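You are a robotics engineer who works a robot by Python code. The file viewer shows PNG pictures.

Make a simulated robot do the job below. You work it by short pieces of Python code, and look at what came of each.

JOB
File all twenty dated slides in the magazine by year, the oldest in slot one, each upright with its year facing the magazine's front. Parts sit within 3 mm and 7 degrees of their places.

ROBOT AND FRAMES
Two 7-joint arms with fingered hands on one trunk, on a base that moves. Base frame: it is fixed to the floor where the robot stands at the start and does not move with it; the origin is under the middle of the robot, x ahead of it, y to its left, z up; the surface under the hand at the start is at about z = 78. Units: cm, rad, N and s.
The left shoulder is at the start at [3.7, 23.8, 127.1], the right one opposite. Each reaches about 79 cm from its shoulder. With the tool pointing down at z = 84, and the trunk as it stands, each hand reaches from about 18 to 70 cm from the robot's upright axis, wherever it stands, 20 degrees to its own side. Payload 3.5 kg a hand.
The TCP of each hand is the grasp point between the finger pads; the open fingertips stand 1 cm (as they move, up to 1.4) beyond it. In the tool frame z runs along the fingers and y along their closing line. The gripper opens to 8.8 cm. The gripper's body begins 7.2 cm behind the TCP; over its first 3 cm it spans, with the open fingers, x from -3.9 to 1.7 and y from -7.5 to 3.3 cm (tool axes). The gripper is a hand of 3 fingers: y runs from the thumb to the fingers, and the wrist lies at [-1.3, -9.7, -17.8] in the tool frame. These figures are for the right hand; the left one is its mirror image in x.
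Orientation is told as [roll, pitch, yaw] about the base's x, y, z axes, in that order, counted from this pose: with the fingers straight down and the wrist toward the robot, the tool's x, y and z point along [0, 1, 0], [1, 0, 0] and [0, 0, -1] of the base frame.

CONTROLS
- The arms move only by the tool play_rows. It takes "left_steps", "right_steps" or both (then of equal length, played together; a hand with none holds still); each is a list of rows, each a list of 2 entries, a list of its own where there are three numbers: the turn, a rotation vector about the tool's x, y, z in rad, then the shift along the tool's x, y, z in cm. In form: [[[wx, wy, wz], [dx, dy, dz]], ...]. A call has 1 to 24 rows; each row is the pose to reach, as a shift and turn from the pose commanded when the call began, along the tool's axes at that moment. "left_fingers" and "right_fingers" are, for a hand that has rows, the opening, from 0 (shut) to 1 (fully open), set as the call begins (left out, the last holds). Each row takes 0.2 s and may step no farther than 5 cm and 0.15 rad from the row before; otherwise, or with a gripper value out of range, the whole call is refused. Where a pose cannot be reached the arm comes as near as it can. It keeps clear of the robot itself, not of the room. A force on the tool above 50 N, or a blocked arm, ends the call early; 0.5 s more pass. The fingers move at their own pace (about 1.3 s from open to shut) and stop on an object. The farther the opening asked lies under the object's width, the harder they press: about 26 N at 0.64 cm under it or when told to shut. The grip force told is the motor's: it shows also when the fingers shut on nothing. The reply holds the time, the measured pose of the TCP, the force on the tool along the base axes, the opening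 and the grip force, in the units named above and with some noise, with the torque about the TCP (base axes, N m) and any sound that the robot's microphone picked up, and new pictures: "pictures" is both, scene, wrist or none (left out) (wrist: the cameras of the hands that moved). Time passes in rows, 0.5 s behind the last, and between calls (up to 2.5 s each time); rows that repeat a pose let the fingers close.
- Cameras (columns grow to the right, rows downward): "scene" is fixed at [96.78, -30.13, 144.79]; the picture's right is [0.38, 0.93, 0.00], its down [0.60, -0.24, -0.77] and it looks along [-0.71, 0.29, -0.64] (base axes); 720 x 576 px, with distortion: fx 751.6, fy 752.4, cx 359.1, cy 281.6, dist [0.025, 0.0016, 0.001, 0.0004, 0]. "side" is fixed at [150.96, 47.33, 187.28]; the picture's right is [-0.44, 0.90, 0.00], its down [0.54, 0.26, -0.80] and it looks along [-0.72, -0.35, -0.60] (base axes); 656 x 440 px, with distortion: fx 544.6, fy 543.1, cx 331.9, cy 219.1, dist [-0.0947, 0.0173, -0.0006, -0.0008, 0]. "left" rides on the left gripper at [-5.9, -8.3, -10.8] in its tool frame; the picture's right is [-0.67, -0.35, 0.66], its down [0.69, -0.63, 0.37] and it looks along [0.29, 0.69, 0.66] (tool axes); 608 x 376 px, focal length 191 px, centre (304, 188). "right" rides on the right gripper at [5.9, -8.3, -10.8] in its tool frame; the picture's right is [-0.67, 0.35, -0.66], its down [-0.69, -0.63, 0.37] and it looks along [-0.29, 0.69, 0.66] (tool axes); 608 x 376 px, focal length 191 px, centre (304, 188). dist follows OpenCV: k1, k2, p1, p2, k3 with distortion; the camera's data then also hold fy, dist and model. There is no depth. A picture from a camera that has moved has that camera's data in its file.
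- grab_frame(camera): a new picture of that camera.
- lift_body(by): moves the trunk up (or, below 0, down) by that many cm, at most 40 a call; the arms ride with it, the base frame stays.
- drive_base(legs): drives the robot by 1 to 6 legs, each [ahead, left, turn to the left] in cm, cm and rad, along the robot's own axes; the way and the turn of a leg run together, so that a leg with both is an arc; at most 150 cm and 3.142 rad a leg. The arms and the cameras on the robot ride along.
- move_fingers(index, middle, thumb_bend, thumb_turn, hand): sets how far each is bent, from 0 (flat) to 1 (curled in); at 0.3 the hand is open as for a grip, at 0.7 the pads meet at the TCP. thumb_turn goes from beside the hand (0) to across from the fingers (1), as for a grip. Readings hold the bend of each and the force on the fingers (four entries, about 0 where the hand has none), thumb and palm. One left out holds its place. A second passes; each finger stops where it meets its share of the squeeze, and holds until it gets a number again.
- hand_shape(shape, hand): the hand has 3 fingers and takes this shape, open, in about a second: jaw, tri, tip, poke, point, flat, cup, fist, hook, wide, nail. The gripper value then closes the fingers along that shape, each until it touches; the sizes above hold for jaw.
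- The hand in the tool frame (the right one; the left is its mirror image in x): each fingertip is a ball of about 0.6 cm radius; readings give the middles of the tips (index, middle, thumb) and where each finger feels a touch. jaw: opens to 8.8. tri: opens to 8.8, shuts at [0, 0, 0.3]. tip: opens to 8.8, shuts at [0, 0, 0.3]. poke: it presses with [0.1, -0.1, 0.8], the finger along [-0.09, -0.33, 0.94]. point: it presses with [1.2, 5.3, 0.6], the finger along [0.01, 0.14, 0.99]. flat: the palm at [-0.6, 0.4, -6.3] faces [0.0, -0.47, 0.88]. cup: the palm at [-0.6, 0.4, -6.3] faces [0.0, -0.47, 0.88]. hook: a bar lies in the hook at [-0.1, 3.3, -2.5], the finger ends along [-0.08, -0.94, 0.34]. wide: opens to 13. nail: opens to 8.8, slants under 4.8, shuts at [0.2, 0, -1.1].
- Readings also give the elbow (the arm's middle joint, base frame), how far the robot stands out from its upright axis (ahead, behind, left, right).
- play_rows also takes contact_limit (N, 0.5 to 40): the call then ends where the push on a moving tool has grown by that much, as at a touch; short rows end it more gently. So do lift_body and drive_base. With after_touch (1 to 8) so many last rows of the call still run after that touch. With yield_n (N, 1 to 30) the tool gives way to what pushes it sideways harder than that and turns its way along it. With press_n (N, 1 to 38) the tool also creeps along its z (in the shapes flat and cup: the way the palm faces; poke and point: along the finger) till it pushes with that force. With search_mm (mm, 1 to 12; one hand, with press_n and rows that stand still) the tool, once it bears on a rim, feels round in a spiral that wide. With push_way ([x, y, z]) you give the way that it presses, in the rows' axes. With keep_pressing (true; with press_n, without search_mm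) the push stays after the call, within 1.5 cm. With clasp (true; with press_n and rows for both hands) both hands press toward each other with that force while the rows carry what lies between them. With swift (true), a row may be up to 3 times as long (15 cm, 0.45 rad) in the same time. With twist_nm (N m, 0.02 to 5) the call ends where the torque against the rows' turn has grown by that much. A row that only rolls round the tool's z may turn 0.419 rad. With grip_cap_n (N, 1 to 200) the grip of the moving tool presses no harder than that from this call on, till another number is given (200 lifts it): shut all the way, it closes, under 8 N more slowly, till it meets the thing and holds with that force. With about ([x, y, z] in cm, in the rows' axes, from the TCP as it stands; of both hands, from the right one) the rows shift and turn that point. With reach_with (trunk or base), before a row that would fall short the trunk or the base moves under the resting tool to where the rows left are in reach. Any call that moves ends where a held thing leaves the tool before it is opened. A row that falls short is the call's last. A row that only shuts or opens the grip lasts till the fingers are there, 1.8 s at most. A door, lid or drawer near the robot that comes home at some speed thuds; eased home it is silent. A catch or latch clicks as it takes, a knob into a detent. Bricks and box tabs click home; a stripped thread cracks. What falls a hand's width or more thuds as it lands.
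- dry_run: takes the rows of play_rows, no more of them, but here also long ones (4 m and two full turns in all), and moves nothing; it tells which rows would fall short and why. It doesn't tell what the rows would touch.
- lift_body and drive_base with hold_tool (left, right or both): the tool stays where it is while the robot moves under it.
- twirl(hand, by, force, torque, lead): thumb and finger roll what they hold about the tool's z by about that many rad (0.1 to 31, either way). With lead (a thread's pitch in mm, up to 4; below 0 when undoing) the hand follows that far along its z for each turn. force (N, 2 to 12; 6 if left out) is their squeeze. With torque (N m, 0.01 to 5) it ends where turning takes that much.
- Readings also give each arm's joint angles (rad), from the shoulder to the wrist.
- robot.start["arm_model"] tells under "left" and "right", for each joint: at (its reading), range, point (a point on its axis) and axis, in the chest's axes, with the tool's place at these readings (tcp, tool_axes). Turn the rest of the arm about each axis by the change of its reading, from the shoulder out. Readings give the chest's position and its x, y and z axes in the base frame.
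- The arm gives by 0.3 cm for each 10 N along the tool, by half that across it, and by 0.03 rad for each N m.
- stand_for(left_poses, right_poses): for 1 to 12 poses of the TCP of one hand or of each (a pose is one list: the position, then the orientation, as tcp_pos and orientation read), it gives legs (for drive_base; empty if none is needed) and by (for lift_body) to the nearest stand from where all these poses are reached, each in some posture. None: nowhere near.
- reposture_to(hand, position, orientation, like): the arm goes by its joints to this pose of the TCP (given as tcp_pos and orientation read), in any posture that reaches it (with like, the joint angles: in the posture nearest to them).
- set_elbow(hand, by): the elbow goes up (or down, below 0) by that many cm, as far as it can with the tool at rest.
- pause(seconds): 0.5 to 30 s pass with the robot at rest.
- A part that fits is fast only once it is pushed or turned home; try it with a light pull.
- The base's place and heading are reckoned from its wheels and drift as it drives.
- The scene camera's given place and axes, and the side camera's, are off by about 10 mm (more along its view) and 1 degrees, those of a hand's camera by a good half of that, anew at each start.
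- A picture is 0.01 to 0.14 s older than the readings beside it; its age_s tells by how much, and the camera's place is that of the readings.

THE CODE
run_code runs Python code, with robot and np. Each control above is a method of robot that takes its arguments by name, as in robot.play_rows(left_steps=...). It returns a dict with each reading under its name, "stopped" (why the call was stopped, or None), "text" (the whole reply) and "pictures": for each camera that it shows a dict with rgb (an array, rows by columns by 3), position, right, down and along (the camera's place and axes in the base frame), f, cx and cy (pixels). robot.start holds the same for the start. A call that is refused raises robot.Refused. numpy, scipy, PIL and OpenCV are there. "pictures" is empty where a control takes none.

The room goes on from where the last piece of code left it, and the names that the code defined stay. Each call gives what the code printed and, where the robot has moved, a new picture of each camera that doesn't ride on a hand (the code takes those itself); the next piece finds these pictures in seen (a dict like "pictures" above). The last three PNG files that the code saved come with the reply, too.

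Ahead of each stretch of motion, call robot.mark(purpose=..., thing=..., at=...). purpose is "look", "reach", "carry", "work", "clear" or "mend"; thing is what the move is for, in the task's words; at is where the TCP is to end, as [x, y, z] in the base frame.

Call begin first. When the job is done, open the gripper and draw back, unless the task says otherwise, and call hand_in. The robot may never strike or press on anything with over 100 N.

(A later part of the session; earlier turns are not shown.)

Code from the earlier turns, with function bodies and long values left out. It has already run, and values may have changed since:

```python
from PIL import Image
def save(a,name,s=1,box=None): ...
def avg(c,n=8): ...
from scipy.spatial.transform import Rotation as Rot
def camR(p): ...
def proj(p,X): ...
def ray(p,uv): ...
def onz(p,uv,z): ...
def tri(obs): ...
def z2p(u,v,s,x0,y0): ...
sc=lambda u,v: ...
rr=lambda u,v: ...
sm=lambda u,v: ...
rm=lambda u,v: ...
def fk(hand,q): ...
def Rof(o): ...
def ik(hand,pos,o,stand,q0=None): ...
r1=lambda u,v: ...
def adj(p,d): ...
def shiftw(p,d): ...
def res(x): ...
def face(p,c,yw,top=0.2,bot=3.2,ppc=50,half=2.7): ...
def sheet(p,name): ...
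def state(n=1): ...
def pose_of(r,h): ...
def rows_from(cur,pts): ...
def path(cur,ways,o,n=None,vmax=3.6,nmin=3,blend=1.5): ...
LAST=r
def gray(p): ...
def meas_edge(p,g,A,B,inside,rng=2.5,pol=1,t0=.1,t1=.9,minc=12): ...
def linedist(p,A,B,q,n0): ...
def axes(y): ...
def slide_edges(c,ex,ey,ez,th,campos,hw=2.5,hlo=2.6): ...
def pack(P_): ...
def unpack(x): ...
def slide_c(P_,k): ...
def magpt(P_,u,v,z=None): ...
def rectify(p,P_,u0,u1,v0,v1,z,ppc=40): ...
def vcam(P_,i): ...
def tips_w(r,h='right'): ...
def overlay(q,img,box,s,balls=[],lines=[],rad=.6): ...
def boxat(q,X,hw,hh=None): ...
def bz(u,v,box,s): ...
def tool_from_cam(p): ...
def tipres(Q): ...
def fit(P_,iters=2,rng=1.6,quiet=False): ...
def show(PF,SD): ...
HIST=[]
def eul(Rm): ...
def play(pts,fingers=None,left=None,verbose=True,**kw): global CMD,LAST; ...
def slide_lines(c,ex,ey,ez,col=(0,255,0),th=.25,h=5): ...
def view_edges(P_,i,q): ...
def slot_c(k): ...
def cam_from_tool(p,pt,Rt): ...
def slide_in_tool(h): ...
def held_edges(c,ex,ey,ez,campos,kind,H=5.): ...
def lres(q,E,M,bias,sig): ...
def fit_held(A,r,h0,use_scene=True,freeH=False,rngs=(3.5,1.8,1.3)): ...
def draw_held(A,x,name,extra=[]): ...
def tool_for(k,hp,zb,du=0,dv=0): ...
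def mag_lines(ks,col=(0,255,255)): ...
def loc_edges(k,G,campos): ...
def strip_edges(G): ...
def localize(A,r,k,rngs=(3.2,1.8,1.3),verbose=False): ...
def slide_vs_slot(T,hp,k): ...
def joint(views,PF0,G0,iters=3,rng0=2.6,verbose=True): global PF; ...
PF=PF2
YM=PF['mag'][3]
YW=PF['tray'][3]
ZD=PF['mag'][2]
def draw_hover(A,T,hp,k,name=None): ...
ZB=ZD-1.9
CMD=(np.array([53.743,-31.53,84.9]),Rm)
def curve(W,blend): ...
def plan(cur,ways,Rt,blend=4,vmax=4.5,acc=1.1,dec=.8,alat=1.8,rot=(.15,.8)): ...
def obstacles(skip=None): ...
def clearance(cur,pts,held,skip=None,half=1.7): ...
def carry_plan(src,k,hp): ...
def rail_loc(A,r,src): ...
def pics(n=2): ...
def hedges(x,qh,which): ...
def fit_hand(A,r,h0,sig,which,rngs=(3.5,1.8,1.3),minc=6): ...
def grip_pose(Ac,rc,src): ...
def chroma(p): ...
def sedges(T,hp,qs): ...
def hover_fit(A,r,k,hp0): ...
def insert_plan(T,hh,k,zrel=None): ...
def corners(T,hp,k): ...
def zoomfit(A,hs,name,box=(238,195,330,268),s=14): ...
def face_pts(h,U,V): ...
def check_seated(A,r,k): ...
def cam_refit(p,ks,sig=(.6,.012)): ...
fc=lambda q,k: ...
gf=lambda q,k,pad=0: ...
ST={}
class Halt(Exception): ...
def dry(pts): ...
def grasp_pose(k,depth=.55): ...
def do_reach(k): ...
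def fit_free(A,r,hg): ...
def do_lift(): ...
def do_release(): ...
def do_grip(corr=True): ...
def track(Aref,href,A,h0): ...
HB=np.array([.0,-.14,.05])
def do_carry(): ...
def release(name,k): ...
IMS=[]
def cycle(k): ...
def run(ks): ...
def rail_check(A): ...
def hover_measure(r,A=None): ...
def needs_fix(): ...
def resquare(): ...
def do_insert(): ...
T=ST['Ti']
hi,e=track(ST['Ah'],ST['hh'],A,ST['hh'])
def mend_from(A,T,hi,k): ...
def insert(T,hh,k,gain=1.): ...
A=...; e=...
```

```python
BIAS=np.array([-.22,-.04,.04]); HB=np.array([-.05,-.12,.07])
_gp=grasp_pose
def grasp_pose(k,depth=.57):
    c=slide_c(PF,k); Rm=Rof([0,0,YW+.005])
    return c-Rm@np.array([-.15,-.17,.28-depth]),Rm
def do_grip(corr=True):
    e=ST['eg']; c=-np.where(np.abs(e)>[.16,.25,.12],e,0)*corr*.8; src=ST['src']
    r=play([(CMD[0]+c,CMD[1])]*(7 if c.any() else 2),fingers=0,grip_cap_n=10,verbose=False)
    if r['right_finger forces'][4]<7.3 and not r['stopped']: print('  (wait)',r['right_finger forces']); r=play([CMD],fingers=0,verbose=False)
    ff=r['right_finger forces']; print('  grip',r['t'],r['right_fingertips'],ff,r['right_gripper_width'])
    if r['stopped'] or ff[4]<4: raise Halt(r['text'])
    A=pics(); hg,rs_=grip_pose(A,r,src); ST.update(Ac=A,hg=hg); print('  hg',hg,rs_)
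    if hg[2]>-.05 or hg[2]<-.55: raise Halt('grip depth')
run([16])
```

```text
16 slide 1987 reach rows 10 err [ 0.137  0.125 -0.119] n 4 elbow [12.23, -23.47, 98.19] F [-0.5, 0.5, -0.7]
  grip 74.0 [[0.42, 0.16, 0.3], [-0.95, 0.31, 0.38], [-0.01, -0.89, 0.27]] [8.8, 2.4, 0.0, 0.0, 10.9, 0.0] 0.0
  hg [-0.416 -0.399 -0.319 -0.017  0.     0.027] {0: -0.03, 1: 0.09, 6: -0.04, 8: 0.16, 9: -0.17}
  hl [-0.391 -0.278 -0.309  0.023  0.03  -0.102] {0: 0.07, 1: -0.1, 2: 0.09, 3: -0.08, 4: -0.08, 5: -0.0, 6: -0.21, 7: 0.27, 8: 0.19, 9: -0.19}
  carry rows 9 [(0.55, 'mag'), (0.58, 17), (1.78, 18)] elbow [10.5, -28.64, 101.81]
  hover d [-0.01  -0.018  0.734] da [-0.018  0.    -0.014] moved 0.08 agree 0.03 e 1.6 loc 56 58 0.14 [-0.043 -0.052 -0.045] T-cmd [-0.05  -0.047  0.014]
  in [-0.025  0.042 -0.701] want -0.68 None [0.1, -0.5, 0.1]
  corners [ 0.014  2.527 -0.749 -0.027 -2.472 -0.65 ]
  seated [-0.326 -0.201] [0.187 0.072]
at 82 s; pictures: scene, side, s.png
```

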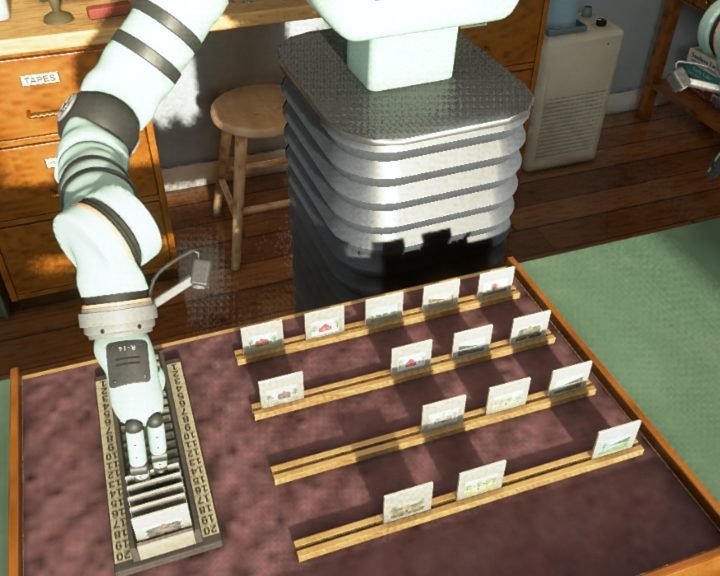

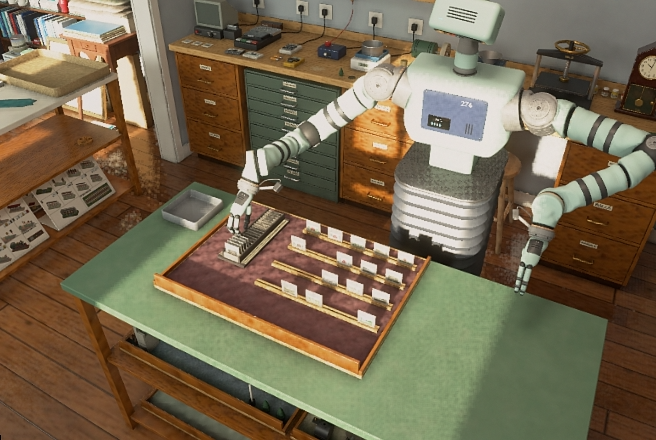

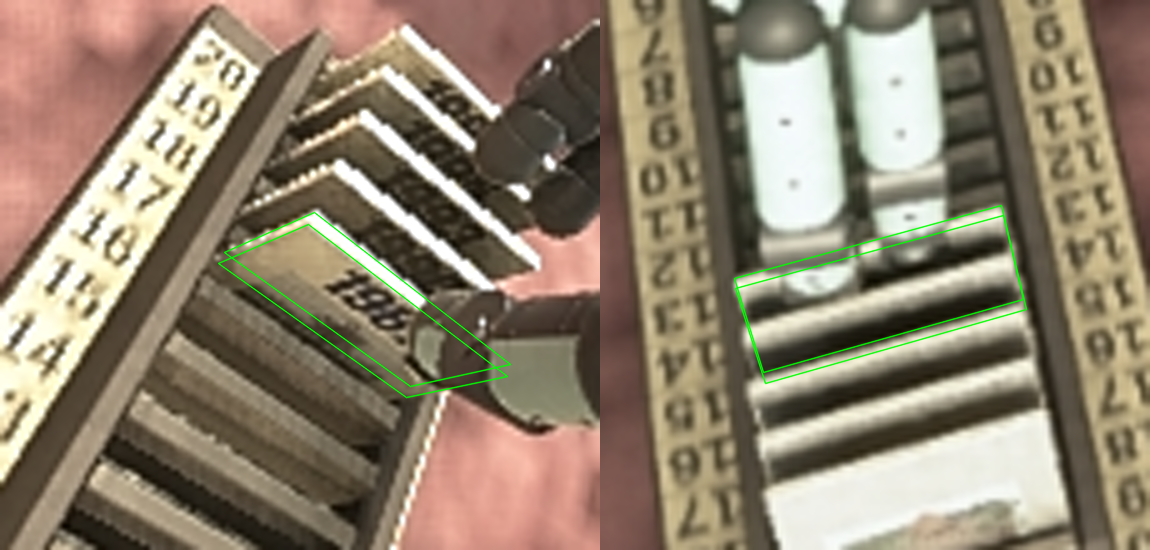

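```python
BIAS=np.array([-.16,.0,.0])
def year_img(A,T,src): return face(cam_from_tool(A['right'],*T),slide_c(PF,src)+[.03,0,0],YW,top=.1,bot=2.2,ppc=80,half=2.5)
try:
    do_reach(15); Image.fromarray(year_img(ST['Ag'],ST['Tg'],ST['src'])).save('a.png')
except Halt as e: print('HALT',e)
```

```text
15 slide 1986 reach rows 17 err [ 0.099  0.039 -0.158] n 4 elbow [23.34, -8.62, 99.31] F [-0.4, -0.2, -0.5]
at 86 s; pictures: scene, side, a.png
```

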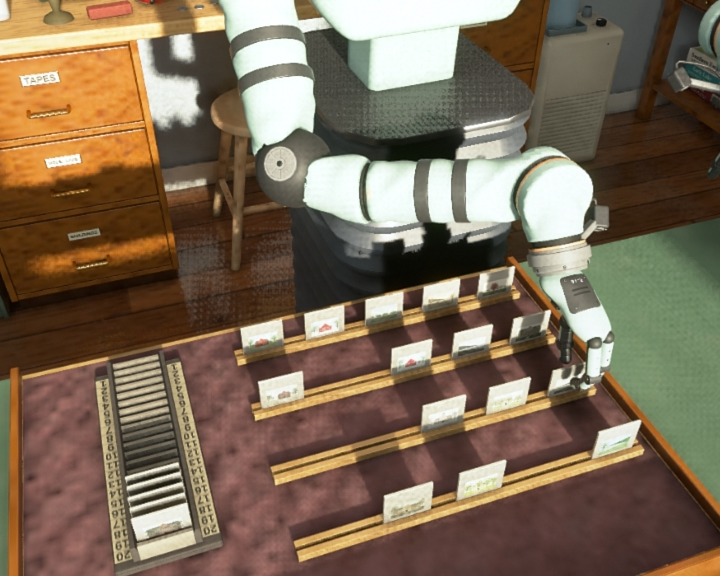

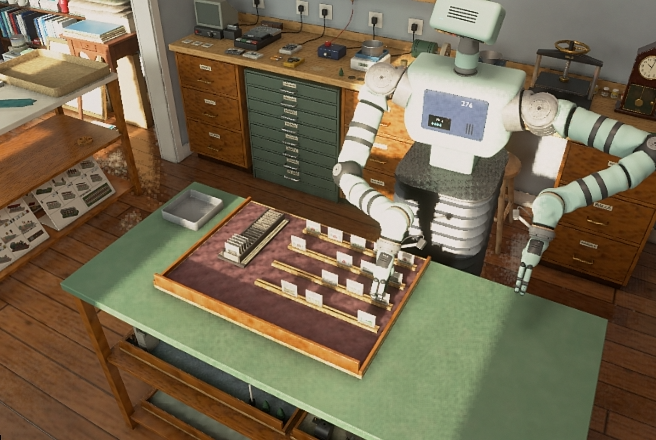

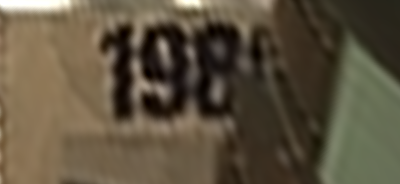

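```python
BIAS=np.array([-.13,.02,-.06])
del IMS[:]
try:
    do_grip(); do_lift(); do_carry(); do_insert(); do_release(); IMS.append(ST['im']); cycle(14)
except Halt as e: print('HALT',e); A=pics(); save(A['right']['rgb'],'h.png',7,(190,140,370,310))
if IMS: Image.fromarray(np.vstack(IMS)).save('s.png')
```

```text
grip 87.8 [[0.56, 0.45, 0.27], [-0.9, 0.54, 0.44], [0.0, -0.61, 0.15]] [4.8, 4.7, 0.1, 0.0, 9.6, 0.0] 0.01
  hg [-0.236 -0.047 -0.297  0.005 -0.     0.033] {0: 0.05, 1: -0.05, 8: -0.0, 9: 0.02}
  hl [-0.207 -0.064 -0.266  0.049  0.018  0.065] {0: 0.21, 1: -0.16, 2: 0.01, 3: 0.0, 4: -0.05, 5: 0.0, 6: -0.13, 7: 0.13, 8: 0.01, 9: 0.04, 10: -0.1}
  carry rows 16 [(0.59, 'mag'), (0.84, 16), (1.39, (2, 3))] elbow [8.27, -32.94, 107.44]
  hover d [0.026 0.127 0.708] da [-0.008  0.01  -0.007] moved 0.05 agree 0.03 e 1.4 loc 58 61 0.12 [-0.08  -0.06   0.073] T-cmd [0.021 0.049 0.005]
  in [-0.037  0.052 -0.763] want -0.74 None [0.5, -0.1, -0.9]
  corners [ 0.018  2.544 -0.787 -0.044 -2.456 -0.738]
  seated [-0.801 -0.78 ] [-0.09  -0.288]
14 slide 1984 reach rows 14 err [ 0.113 -0.079 -0.091] n 4 elbow [24.29, -15.51, 102.24] F [-0.2, 0.5, -0.3]
  grip 102.9 [[0.4, 0.53, 0.29], [-0.97, 0.48, 0.4], [0.03, -0.46, 0.35]] [5.3, 4.4, 0.0, 0.0, 9.8, 0.0] 0.01
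  hg [-0.141  0.028 -0.38  -0.009  0.     0.03 ] {0: 0.04, 1: -0.03, 8: 0.03, 9: -0.02}
  hl [-0.149  0.039 -0.347  0.059  0.039  0.06 ] {0: 0.16, 1: -0.13, 2: -0.04, 3: -0.03, 4: -0.01, 5: 0.03, 6: -0.02, 7: 0.08, 8: 0.12, 9: 0.02, 10: -0.04}
  carry rows 13 [(0.51, 'mag'), (0.68, 15), (1.44, (3, 1))] elbow [7.1, -32.9, 106.69]
  hover d [0.056 0.163 0.687] da [ 0.     0.003 -0.02 ] moved 0.10 agree 0.04 e 1.7 loc 59 61 0.13 [-0.014 -0.017  0.017] T-cmd [ 0.057  0.039 -0.016]
  in [ 0.006  0.091 -0.681] want -0.66 None [0.8, 0.0, 0.5]
  corners [ 0.063  2.531 -0.704 -0.04  -2.467 -0.653]
  seated [-0.562 -0.199] [-0.04   0.058]
at 112 s; pictures: scene, side, s.png
```

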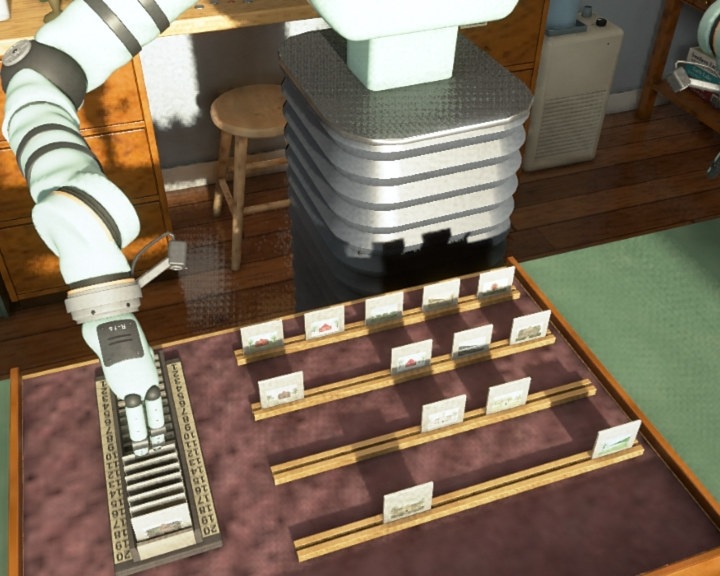

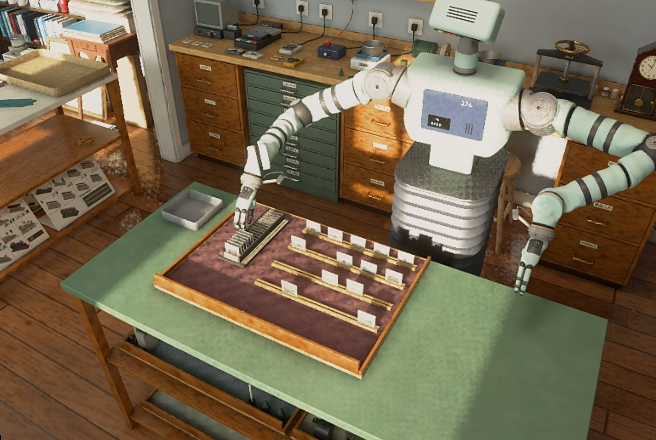

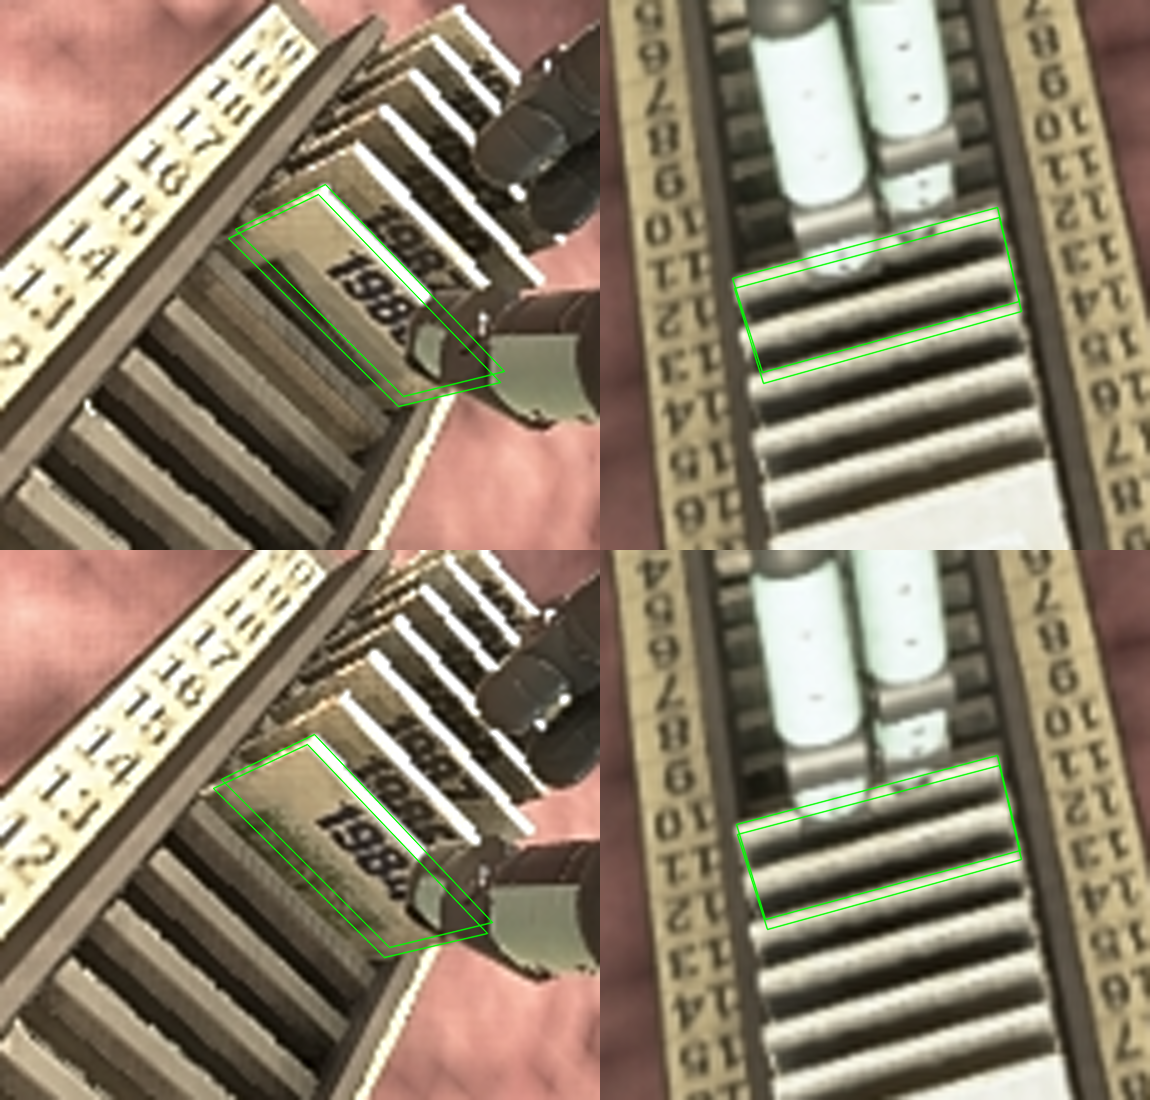

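```python
BIAS=np.array([-.08,-.02,-.12]); HB=np.array([.0,.02,.02])
def cycle(k):
    global BIAS,HB
    do_reach(k); BIAS=BIAS+.35*ST['eg']; do_grip(); do_lift(); do_carry()
    HB=.45*HB+.55*(ST['T'][0]-CMD[0]-[.03,0,0]); do_insert(); do_release(); IMS.append(ST['im'])
run([13,12,11])
```

```text
13 slide 1982 reach rows 13 err [0.022 0.089 0.06 ] n 8 elbow [11.44, -21.22, 96.49] F [-0.1, 0.6, -0.5]
  grip 116.6 [[0.54, 0.52, 0.25], [-0.9, 0.46, 0.26], [0.02, -0.58, 0.27]] [4.4, 4.3, 0.0, 0.0, 8.9, 0.0] 0.01
  hg [-0.249 -0.072 -0.188 -0.013 -0.001  0.023] {0: 0.07, 1: -0.0, 8: 0.0, 9: -0.01}
  hl [-0.235 -0.062 -0.178  0.043  0.036  0.078] {0: -0.03, 1: 0.02, 2: -0.02, 3: -0.01, 4: -0.01, 5: 0.0, 6: -0.03, 7: 0.03, 8: 0.13, 9: 0.08, 10: -0.29}
  carry rows 12 [(0.73, 'mag'), (0.9, 14), (2.02, (1, 0))] elbow [6.13, -31.97, 105.08]
  hover d [ 0.025 -0.103  0.728] da [-0.01  -0.002 -0.016] moved 0.04 agree 0.04 e 1.4 loc 60 60 0.14 [-0.087 -0.15   0.036] T-cmd [ 0.026 -0.045 -0.034]
  in [-0.113  0.042 -0.839] want -0.82 None [0.2, -0.5, 0.1]
  corners [ 0.063  2.477 -0.877 -0.019 -2.521 -0.777]
  seated [-0.443 -0.606] [-0.147 -0.196]
12 slide 1981 reach rows 17 err [ 0.015  0.05  -0.096] n 4 elbow [27.62, -4.26, 103.42] F [0.2, 0.2, -0.2]
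  grip 131.4 [[0.41, 0.48, 0.3], [-0.87, 0.54, 0.35], [0.03, -0.47, 0.17]] [6.4, 3.4, 0.1, 0.0, 9.6, 0.0] 0.0
  hg [-0.246  0.039 -0.429 -0.016  0.003  0.036] {0: -0.03, 1: -0.03, 8: 0.11, 9: -0.08}
  hl [-0.253  0.03  -0.377  0.074  0.026  0.041] {0: -0.0, 1: 0.05, 2: -0.08, 3: -0.01, 4: -0.0, 5: 0.04, 6: -0.0, 7: 0.04, 8: 0.2, 9: -0.05, 10: -0.08}
  carry rows 16 [(0.55, 'mag'), (0.87, 13), (1.86, (2, 2))] elbow [4.5, -33.19, 106.28]
  hover d [-0.118 -0.089  0.679] da [-0.034  0.003 -0.007] moved 0.15 agree 0.04 e 1.5 loc 58 60 0.17 [-0.059 -0.03   0.039] T-cmd [-0.068  0.101 -0.12 ]
  hover d [-0.03   0.037  0.685] da [-0.001 -0.002 -0.006] moved 0.00 agree 0.02 e 0.8 loc 58 60 0.15 [ 0.02  -0.017 -0.015] T-cmd [-0.079  0.104 -0.11 ]
  in [-0.024 -0.009 -0.543] want -0.62 None [0.2, 0.2, -0.1]
  corners [-0.002  2.504 -0.538 -0.001 -2.496 -0.542]
  seated [-0.565 -0.407] [-0.337  0.084]
11 slide 1979 reach rows 11 err [-0.093  0.056  0.246] n 7 elbow [-3.64, -29.75, 102.16] F [0.4, 1.2, -0.3]
  grip 146.1 [[0.39, 0.53, 0.39], [-0.95, 0.56, 0.27], [-0.02, -0.64, 0.22]] [6.6, 3.5, 0.0, 0.0, 9.6, 0.0] 0.02
  hg [-0.247 -0.05  -0.337  0.009  0.002  0.053] {0: -0.03, 1: 0.02, 6: -0.07, 8: 0.11, 9: -0.18}
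  hl [-0.201 -0.013 -0.326  0.072  0.006  0.022] {0: 0.13, 1: -0.09, 2: 0.12, 3: -0.01, 4: -0.08, 5: 0.01, 6: 0.1, 7: -0.21, 8: 0.19, 9: -0.11, 10: -0.31}
  carry rows 10 [(0.67, 'mag'), (0.86, 12), (2.06, 13)] elbow [2.75, -33.22, 106.23]
  hover d [-0.035  0.007  0.827] da [-0.001  0.004  0.002] moved 0.04 agree 0.05 e 1.2 loc 57 60 0.15 [ 0.002  0.008 -0.037] T-cmd [-0.062  0.059 -0.026]
  in [ 0.042 -0.068 -0.678] want -0.67 None [0.0, 0.7, 0.4]
  corners [ 0.049  2.424 -0.685  0.049 -2.576 -0.668]
  seated [-0.295 -0.123] [0.209 0.109]
at 154 s; pictures: scene, side, s.png
```

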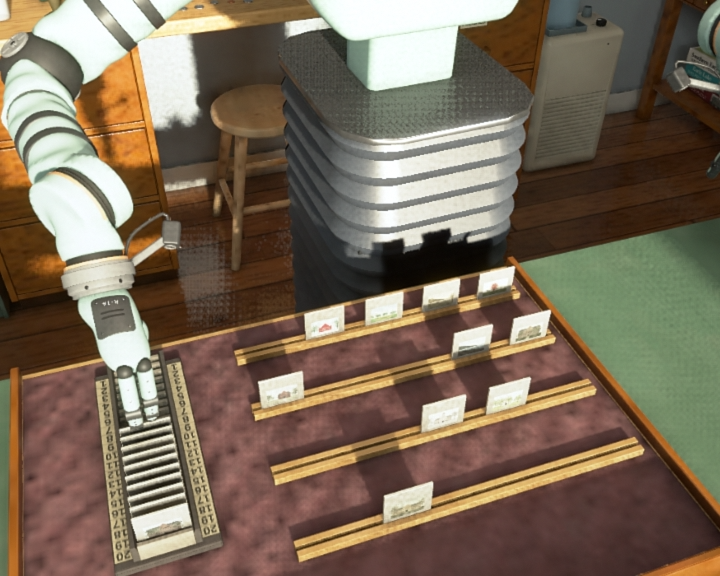

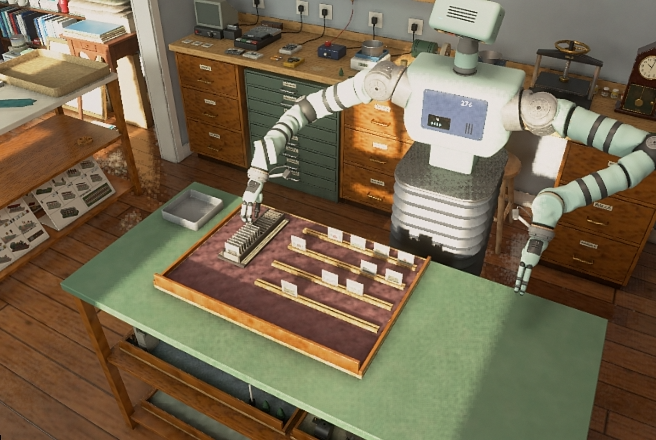

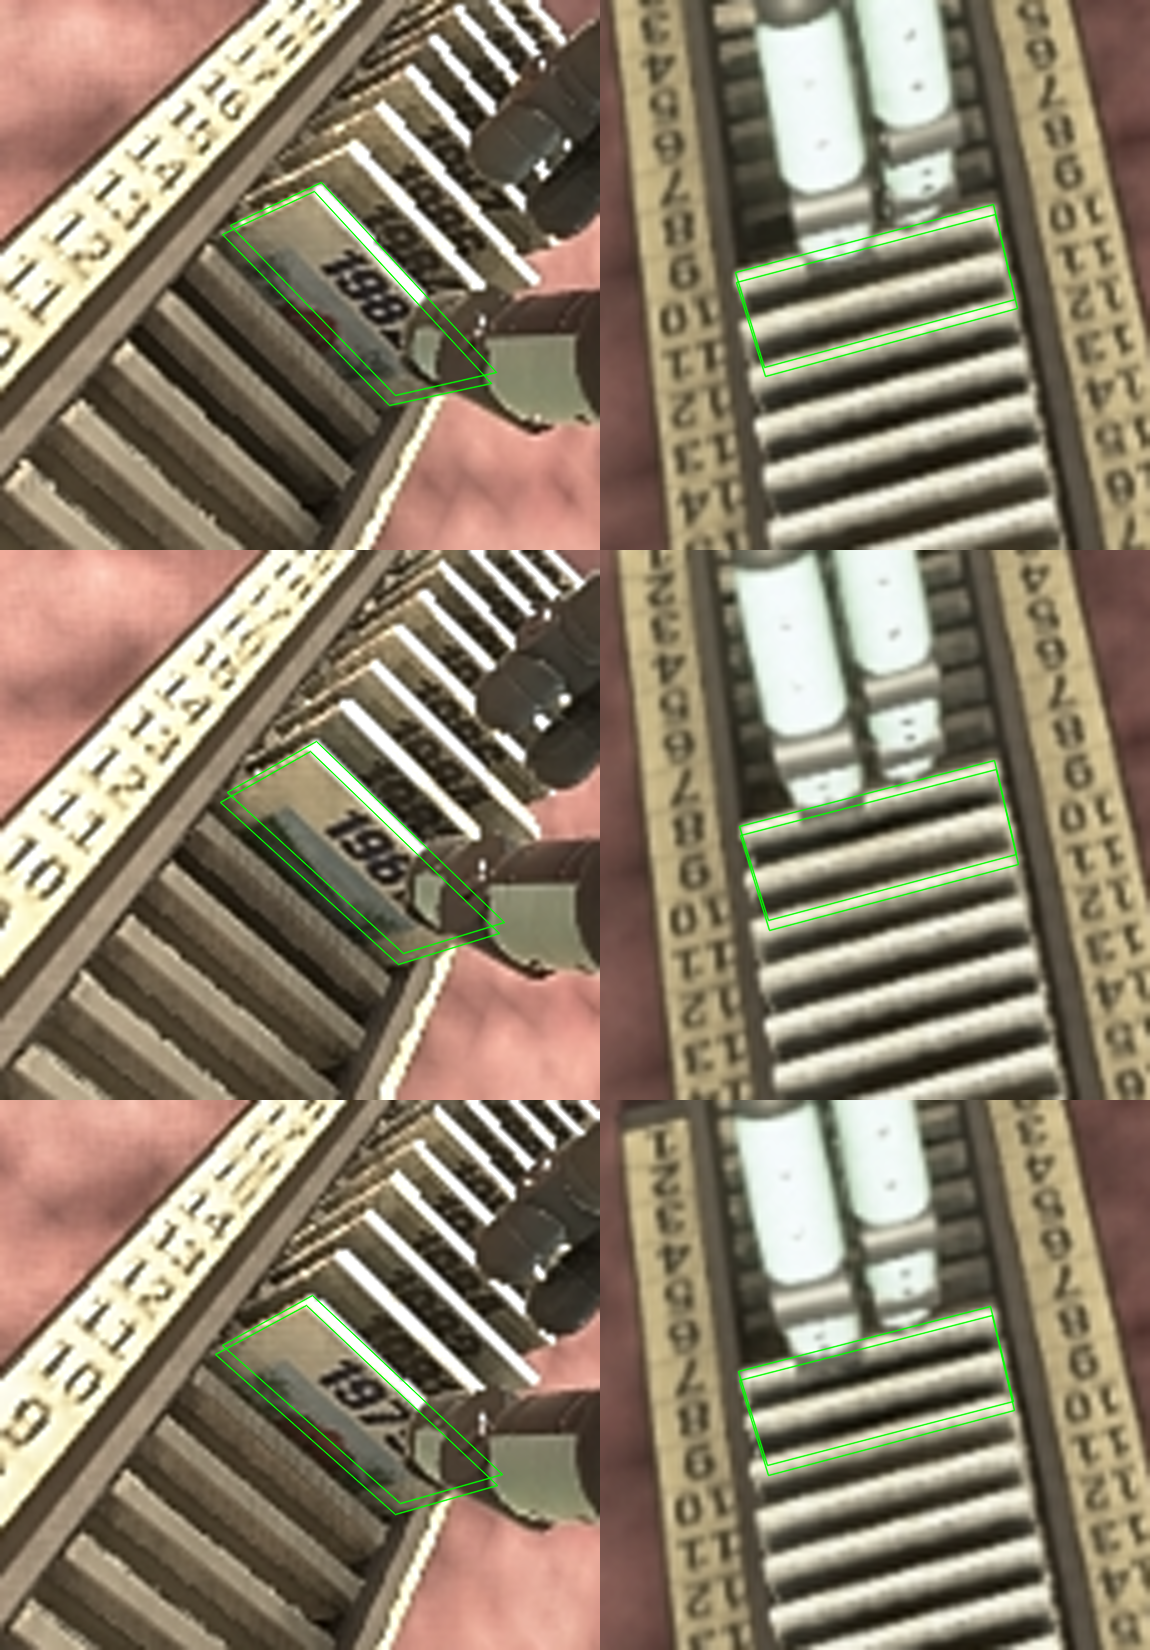

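```python
BIAS[2]=-.05
run([10,9,8])
```

```text
10 slide 1976 reach rows 17 err [-0.048 -0.008 -0.058] n 3 elbow [18.11, -9.65, 95.45] F [-0.5, -0.2, 0.0]
  grip 160.2 [[0.48, 0.56, 0.43], [-1.0, 0.54, 0.25], [-0.01, -0.51, 0.31]] [7.0, 3.3, 0.0, 0.1, 10.1, 0.0] 0.0
  hg [-0.14   0.04  -0.371 -0.003 -0.     0.029] {0: -0.04, 1: 0.03}
  hl [-0.179  0.083 -0.363  0.072 -0.004 -0.003] {0: -0.0, 1: 0.01, 2: -0.03, 3: 0.01, 4: 0.01, 5: 0.01, 6: 0.0, 7: 0.01, 8: -0.05, 9: 0.12}
  carry rows 16 [(0.61, 'mag'), (0.93, 11), (1.31, (1, 3))] elbow [2.33, -34.6, 109.95]
  hover d [-0.052 -0.156  0.958] da [-0.007  0.016  0.02 ] moved 0.14 agree 0.03 e 1.3 loc 57 60 0.15 [ 0.012 -0.078  0.021] T-cmd [-0.04  -0.068  0.128]
  in [-0.041  0.03  -0.668] want -0.63 None [0.8, -0.3, 0.2]
  corners [-0.032  2.506 -0.691  0.016 -2.494 -0.64 ]
  seated [-0.341 -0.334] [-0.058 -0.045]
9 slide 1975 reach rows 14 err [ 0.072  0.026 -0.057] n 7 elbow [4.89, -22.72, 95.8] F [-0.2, 0.1, 0.2]
  (wait) [3.4, 3.1, 0.1, 0.1, 6.4, 0.1]
  grip 175.4 [[0.37, 0.64, 0.26], [-0.89, 0.62, 0.31], [-0.01, -0.51, 0.25]] [4.9, 3.8, 0.0, 0.0, 8.6, 0.0] 0.03
  hg [-0.242  0.069 -0.405 -0.009  0.001  0.032] {0: 0.02, 1: -0.04, 8: 0.06, 9: -0.03}
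  hl [-0.222  0.07  -0.378  0.082  0.034  0.079] {0: 0.04, 1: -0.02, 2: -0.04, 3: 0.02, 4: 0.01, 5: -0.03, 6: -0.06, 7: 0.04, 8: 0.17, 9: -0.02, 10: -0.24}
  carry rows 13 [(0.49, 'mag'), (0.93, 10), (1.43, (0, 1))] elbow [1.0, -33.84, 108.46]
  hover d [0.037 0.042 0.7  ] da [-0.004 -0.003  0.01 ] moved 0.05 agree 0.07 e 1.4 loc 56 60 0.15 [ 0.01  -0.014 -0.025] T-cmd [-0.048  0.066 -0.018]
  in [ 0.002  0.012 -0.531] want -0.64 None [-0.2, 0.4, -0.4]
  corners [-0.034  2.489 -0.551 -0.003 -2.511 -0.512]
  seated [-0.543 -0.548] [-0.223 -0.348]
8 slide 1973 reach rows 14 err [ 0.066 -0.163 -0.193] n 7 elbow [17.45, -19.11, 98.02] F [-0.6, -0.5, 0.2]
  grip 189.6 [[0.55, 0.47, 0.25], [-1.03, 0.47, 0.39], [-0.01, -0.62, 0.16]] [5.0, 4.4, 0.1, 0.1, 9.4, 0.0] 0.01
  hg [-0.051 -0.098 -0.227  0.02   0.002  0.058] {0: -0.1, 1: 0.11, 6: -0.13, 8: 0.19, 9: -0.47}
  hl [ 0.01  -0.057 -0.188  0.033  0.035  0.045] {0: -0.1, 1: 0.14, 2: -0.07, 3: 0.0, 4: -0.01, 5: 0.03, 6: -0.02, 7: 0.03, 8: 0.24, 9: -0.18, 10: -0.12}
  carry rows 13 [(0.73, 9), (0.73, 'mag'), (1.53, (1, 0))] elbow [0.4, -33.32, 106.49]
  hover d [-0.102  0.066  0.788] da [-0.007  0.009 -0.006] moved 0.06 agree 0.05 e 1.4 loc 59 60 0.12 [-0.061 -0.044  0.025] T-cmd [-0.131  0.142  0.024]
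  in [-0.05  -0.169 -0.818] want -0.82 None [0.5, 0.2, -0.3]
  corners [ 0.089  2.395 -0.802 -0.002 -2.604 -0.831]
  seated [-0.422 -0.336] [-0.425 -0.256]
at 199 s; pictures: scene, side, s.png
```

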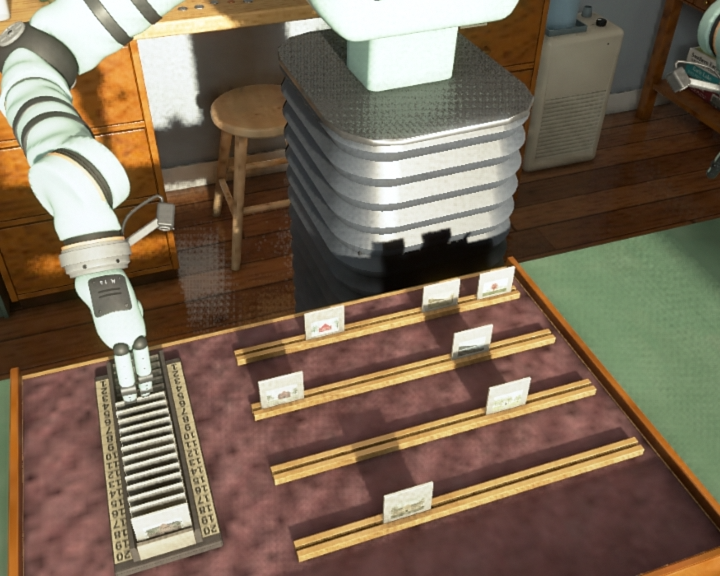

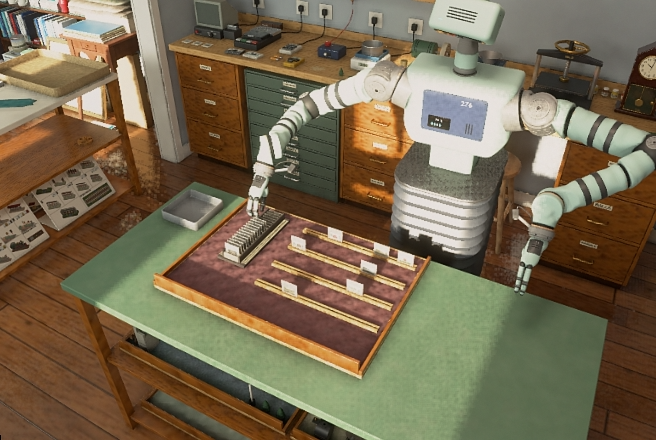

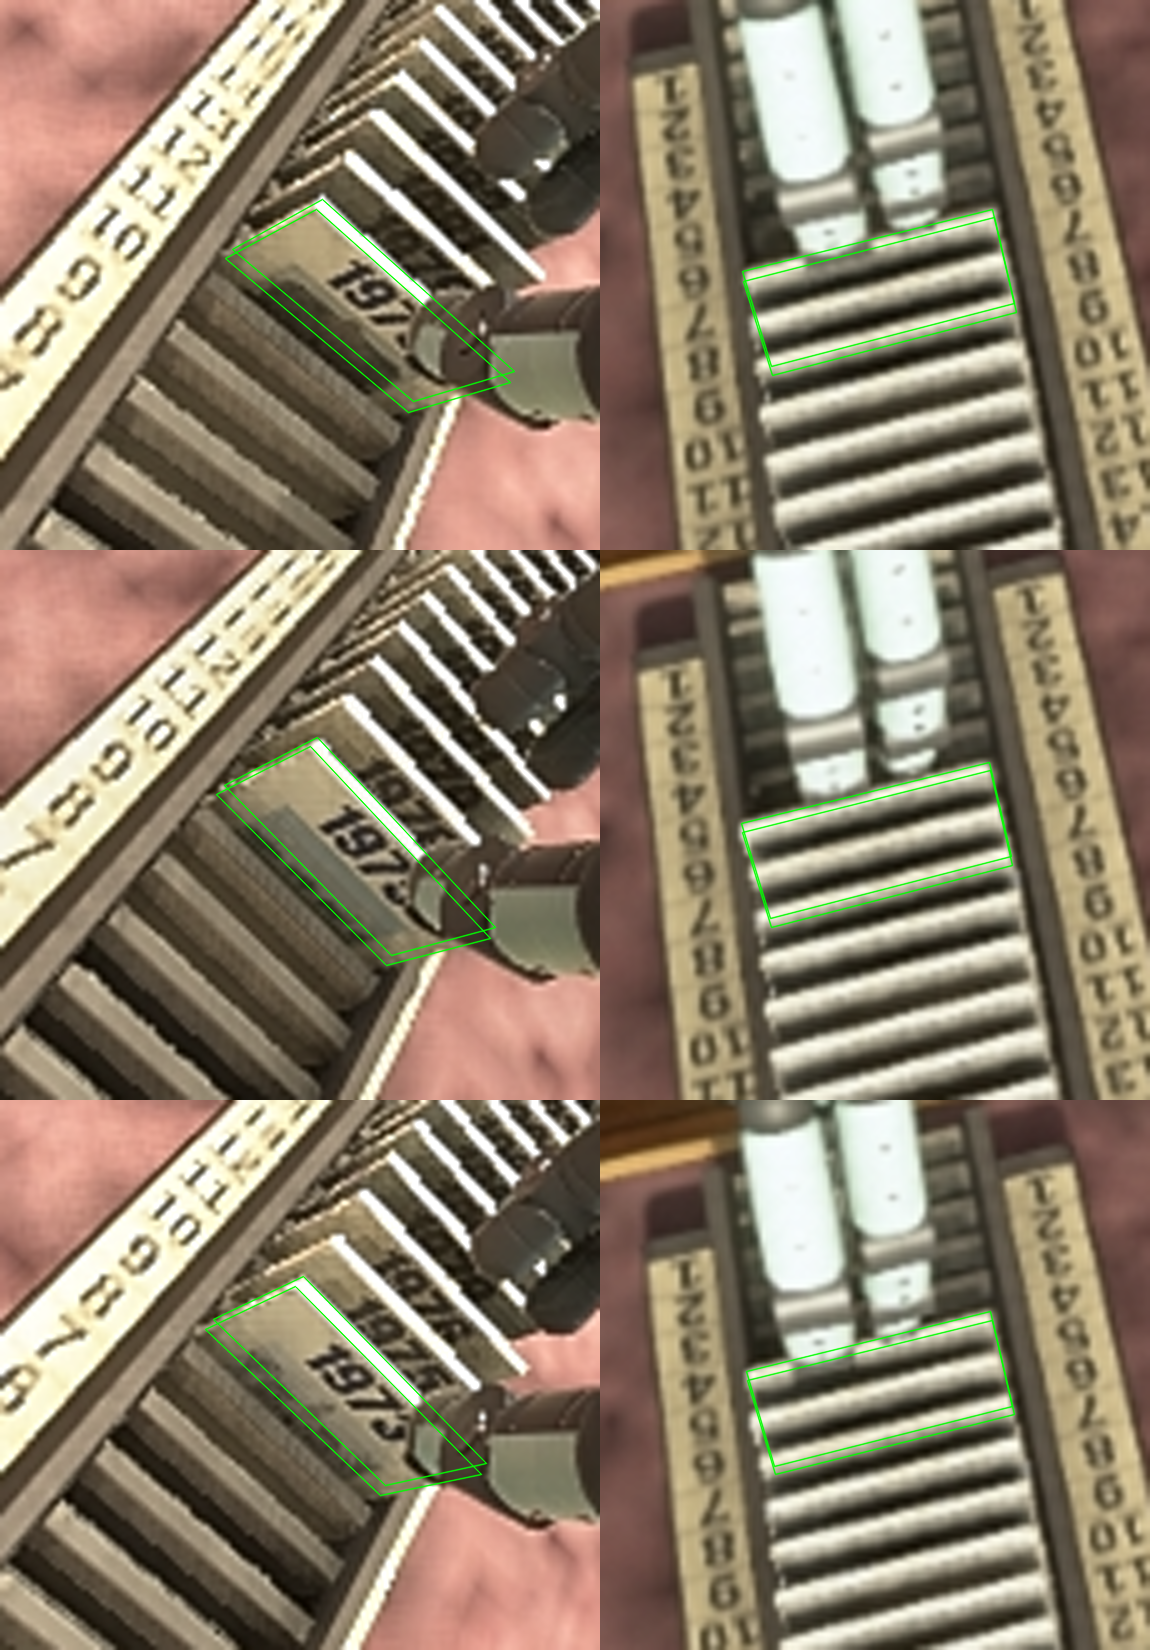

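```python
run([7,6,5])
```

```text
7 slide 1970 reach rows 13 err [ 0.042 -0.004  0.04 ] n 4 elbow [21.95, -19.03, 101.66] F [0.0, 0.5, -0.4]
  grip 203.7 [[0.36, 0.55, 0.33], [-0.9, 0.49, 0.44], [0.01, -0.51, 0.33]] [5.4, 4.5, 0.1, 0.0, 9.9, 0.0] 0.01
  hg [-0.071  0.005 -0.329 -0.029  0.002  0.028] {0: 0.01, 1: 0.0, 8: 0.07, 9: -0.07}
  hl [-0.067  0.011 -0.293  0.031  0.053  0.086] {0: 0.07, 1: -0.04, 2: -0.04, 3: -0.04, 4: 0.0, 5: 0.03, 6: -0.04, 7: 0.07, 8: 0.18, 9: -0.03, 10: -0.11}
  carry rows 13 [(0.62, 'mag'), (0.77, 8), (1.46, 9)] elbow [-0.65, -32.67, 105.78]
  hover d [ 0.012 -0.166  0.94 ] da [-0.011  0.017 -0.   ] moved 0.10 agree 0.03 e 1.5 loc 56 56 0.13 [-0.05   0.006  0.118] T-cmd [-0.032 -0.015  0.189]
  in [-0.058 -0.068 -0.857] want -0.72 None [0.3, 0.0, -0.5]
  corners [-0.028  2.426 -0.891 -0.047 -2.574 -0.83 ]
  seated [-0.584 -0.562] [-0.286 -0.173]
6 slide 1969 reach rows 17 err [-0.09  -0.02   0.064] n 4 elbow [10.47, -9.57, 92.42] F [0.0, 0.3, -0.2]
  grip 218.7 [[0.5, 0.25, 0.38], [-0.95, 0.27, 0.28], [0.02, -0.79, 0.32]] [8.7, 1.9, 0.1, 0.0, 10.4, 0.0] 0.01
  hg [-0.127 -0.319 -0.184 -0.022  0.004  0.042] {0: -0.02, 1: 0.09, 6: -0.09, 8: 0.25, 9: -0.88}
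  hl [-0.278 -0.133 -0.348  0.035  0.043 -0.064] {0: 0.01, 1: -0.19, 2: 0.1, 3: -0.05, 4: -0.13, 5: 0.03, 6: -0.13, 7: 0.22, 8: 0.16, 9: 0.05}
  carry rows 16 [(0.46, 'mag'), (0.7, 7), (1.4, (0, 3))] elbow [-1.88, -31.68, 103.94]
  hover d [-0.14   0.142  0.595] da [ 0.012  0.041 -0.121] moved 0.50 agree 0.20 e 5.4 loc 47 48 0.14 [-0.012  0.052  0.143] T-cmd [-0.024  0.038 -0.027]
HALT hover
at 224 s; pictures: scene, side, h.png, s.png
```

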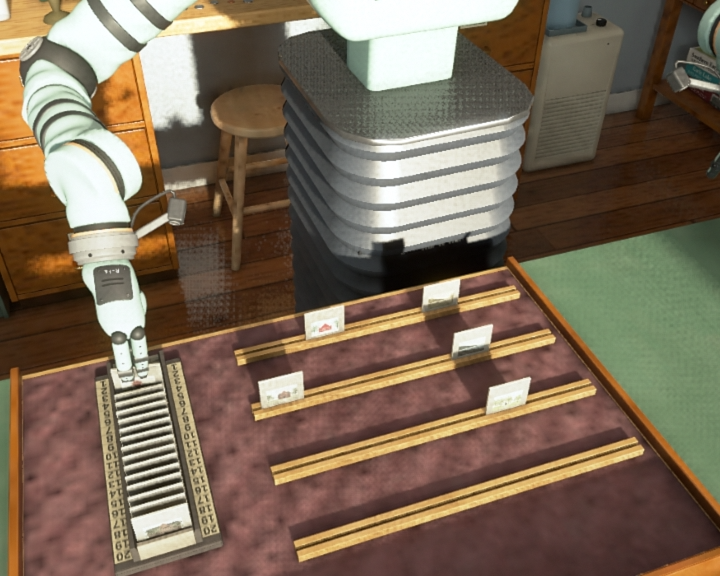

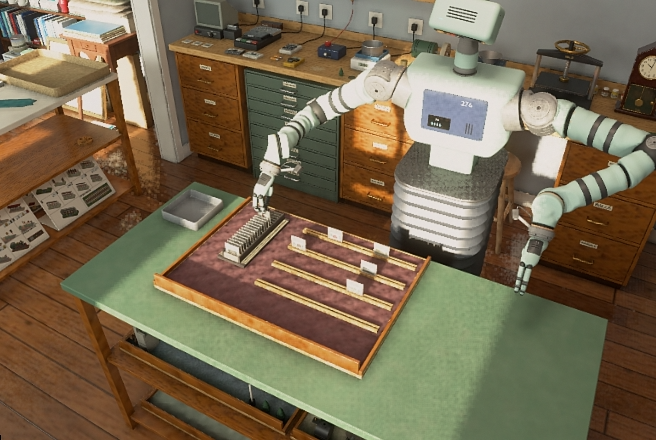

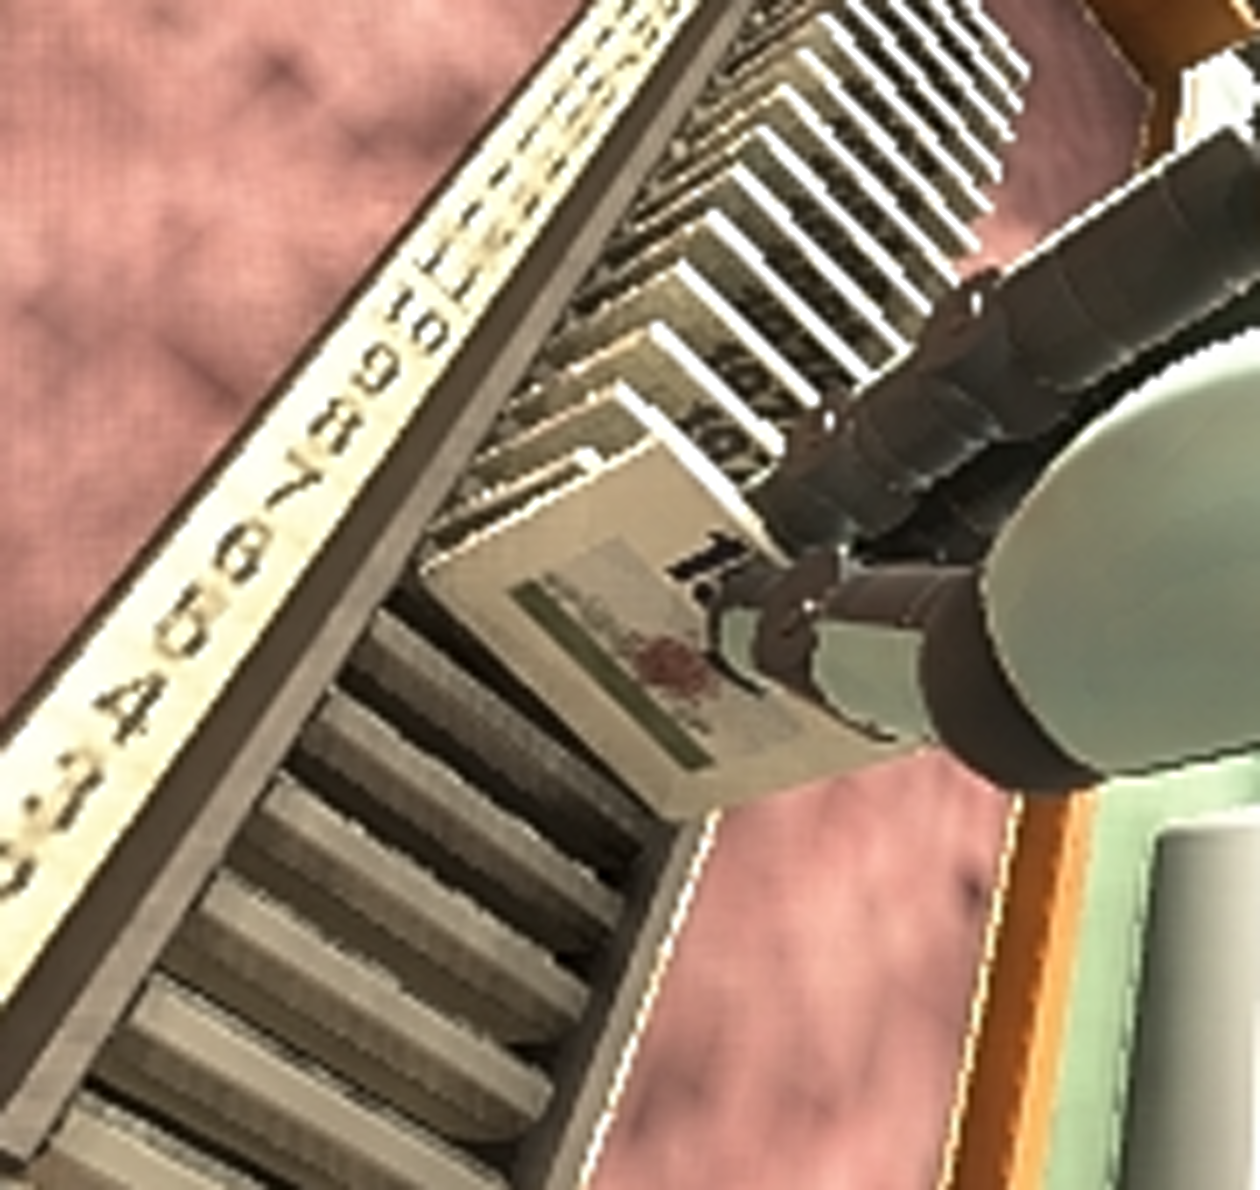

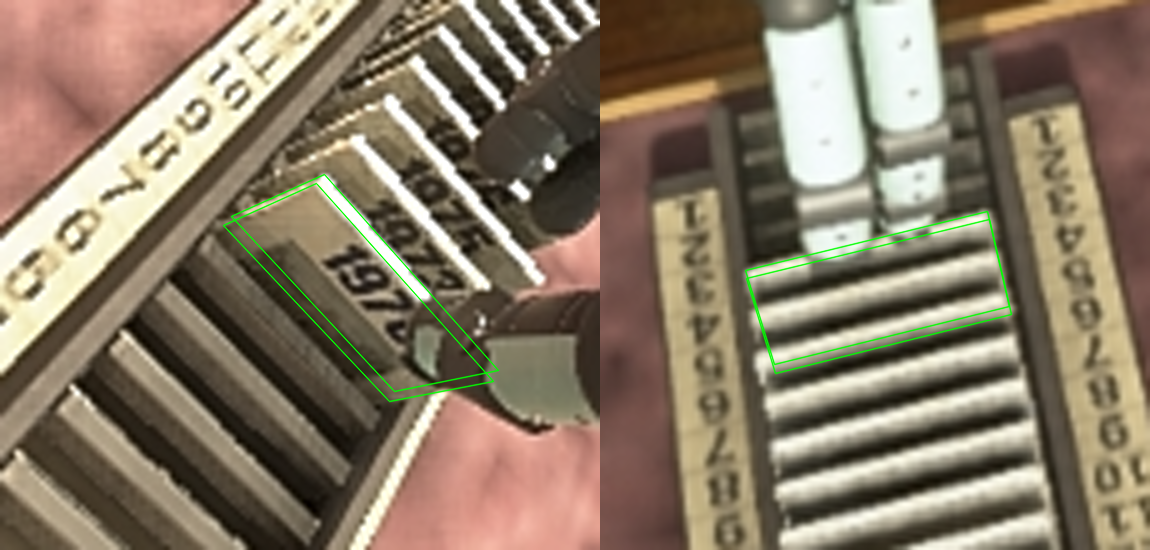

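```python
A=ST['Ah']; r=ST['rh']; print(r['right_fingertips'],r['right_finger forces'])
h=ST['hh'].copy()
for i in range(2):
    T_,h,i_=hover_fit(A,r,6,h); print(h,i_['res'],slide_vs_slot(T_,h,6),corners(T_,h,6).ravel())
ht,e=track(ST['Al'],ST['hl'],A,h); print(ht,e,corners(T_,ht,6).ravel())
zoomfit(ST['Al'],[(ST['hl'],(0,255,0))],'a.png',s=9,box=(238,190,338,272)); zoomfit(A,[(h,(0,255,0)),(ht,(255,0,255))],'b.png',s=11,box=(238,190,338,272)); draw_hover(A,T_,h,6,'c.png');
```

```text
[[0.49, 0.38, 0.45], [-0.79, 0.43, 0.29], [0.09, -0.77, 0.17]] [5.7, 3.6, 0.0, 0.0, 9.3, 0.0]
[-0.095 -0.136 -0.196  0.089  0.022  0.067] ({0: 0.02, 1: 0.02, 2: 0.06, 3: 0.02, 4: -0.0, 5: -0.04, 6: -0.14, 8: -0.09, 9: -0.13, 10: -0.12}, array([ 0.02,  0.06, -0.09, -0.04, -0.12, -0.07])) (array([-0.194,  0.085,  0.487]), array([-0.027,  0.052, -0.132])) [ 0.132  2.563  0.419 -0.52  -2.392  0.556]
[-0.089 -0.13  -0.192  0.09   0.02   0.067] ({0: 0.0, 1: 0.01, 2: 0.05, 3: 0.02, 4: 0.0, 5: -0.03, 6: -0.13, 8: -0.03, 9: -0.11, 10: -0.13}, array([ 0.04, -0.  , -0.11, -0.03, -0.1 , -0.07])) (array([-0.195,  0.079,  0.485]), array([-0.03 ,  0.053, -0.133])) [ 0.133  2.556  0.411 -0.523 -2.398  0.56 ]
[-0.102 -0.123 -0.211  0.067  0.011  0.087] 4.998284653461552 [ 0.295  2.484  0.408 -0.456 -2.455  0.596]
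at 224 s; pictures: a.png, b.png, c.png
```

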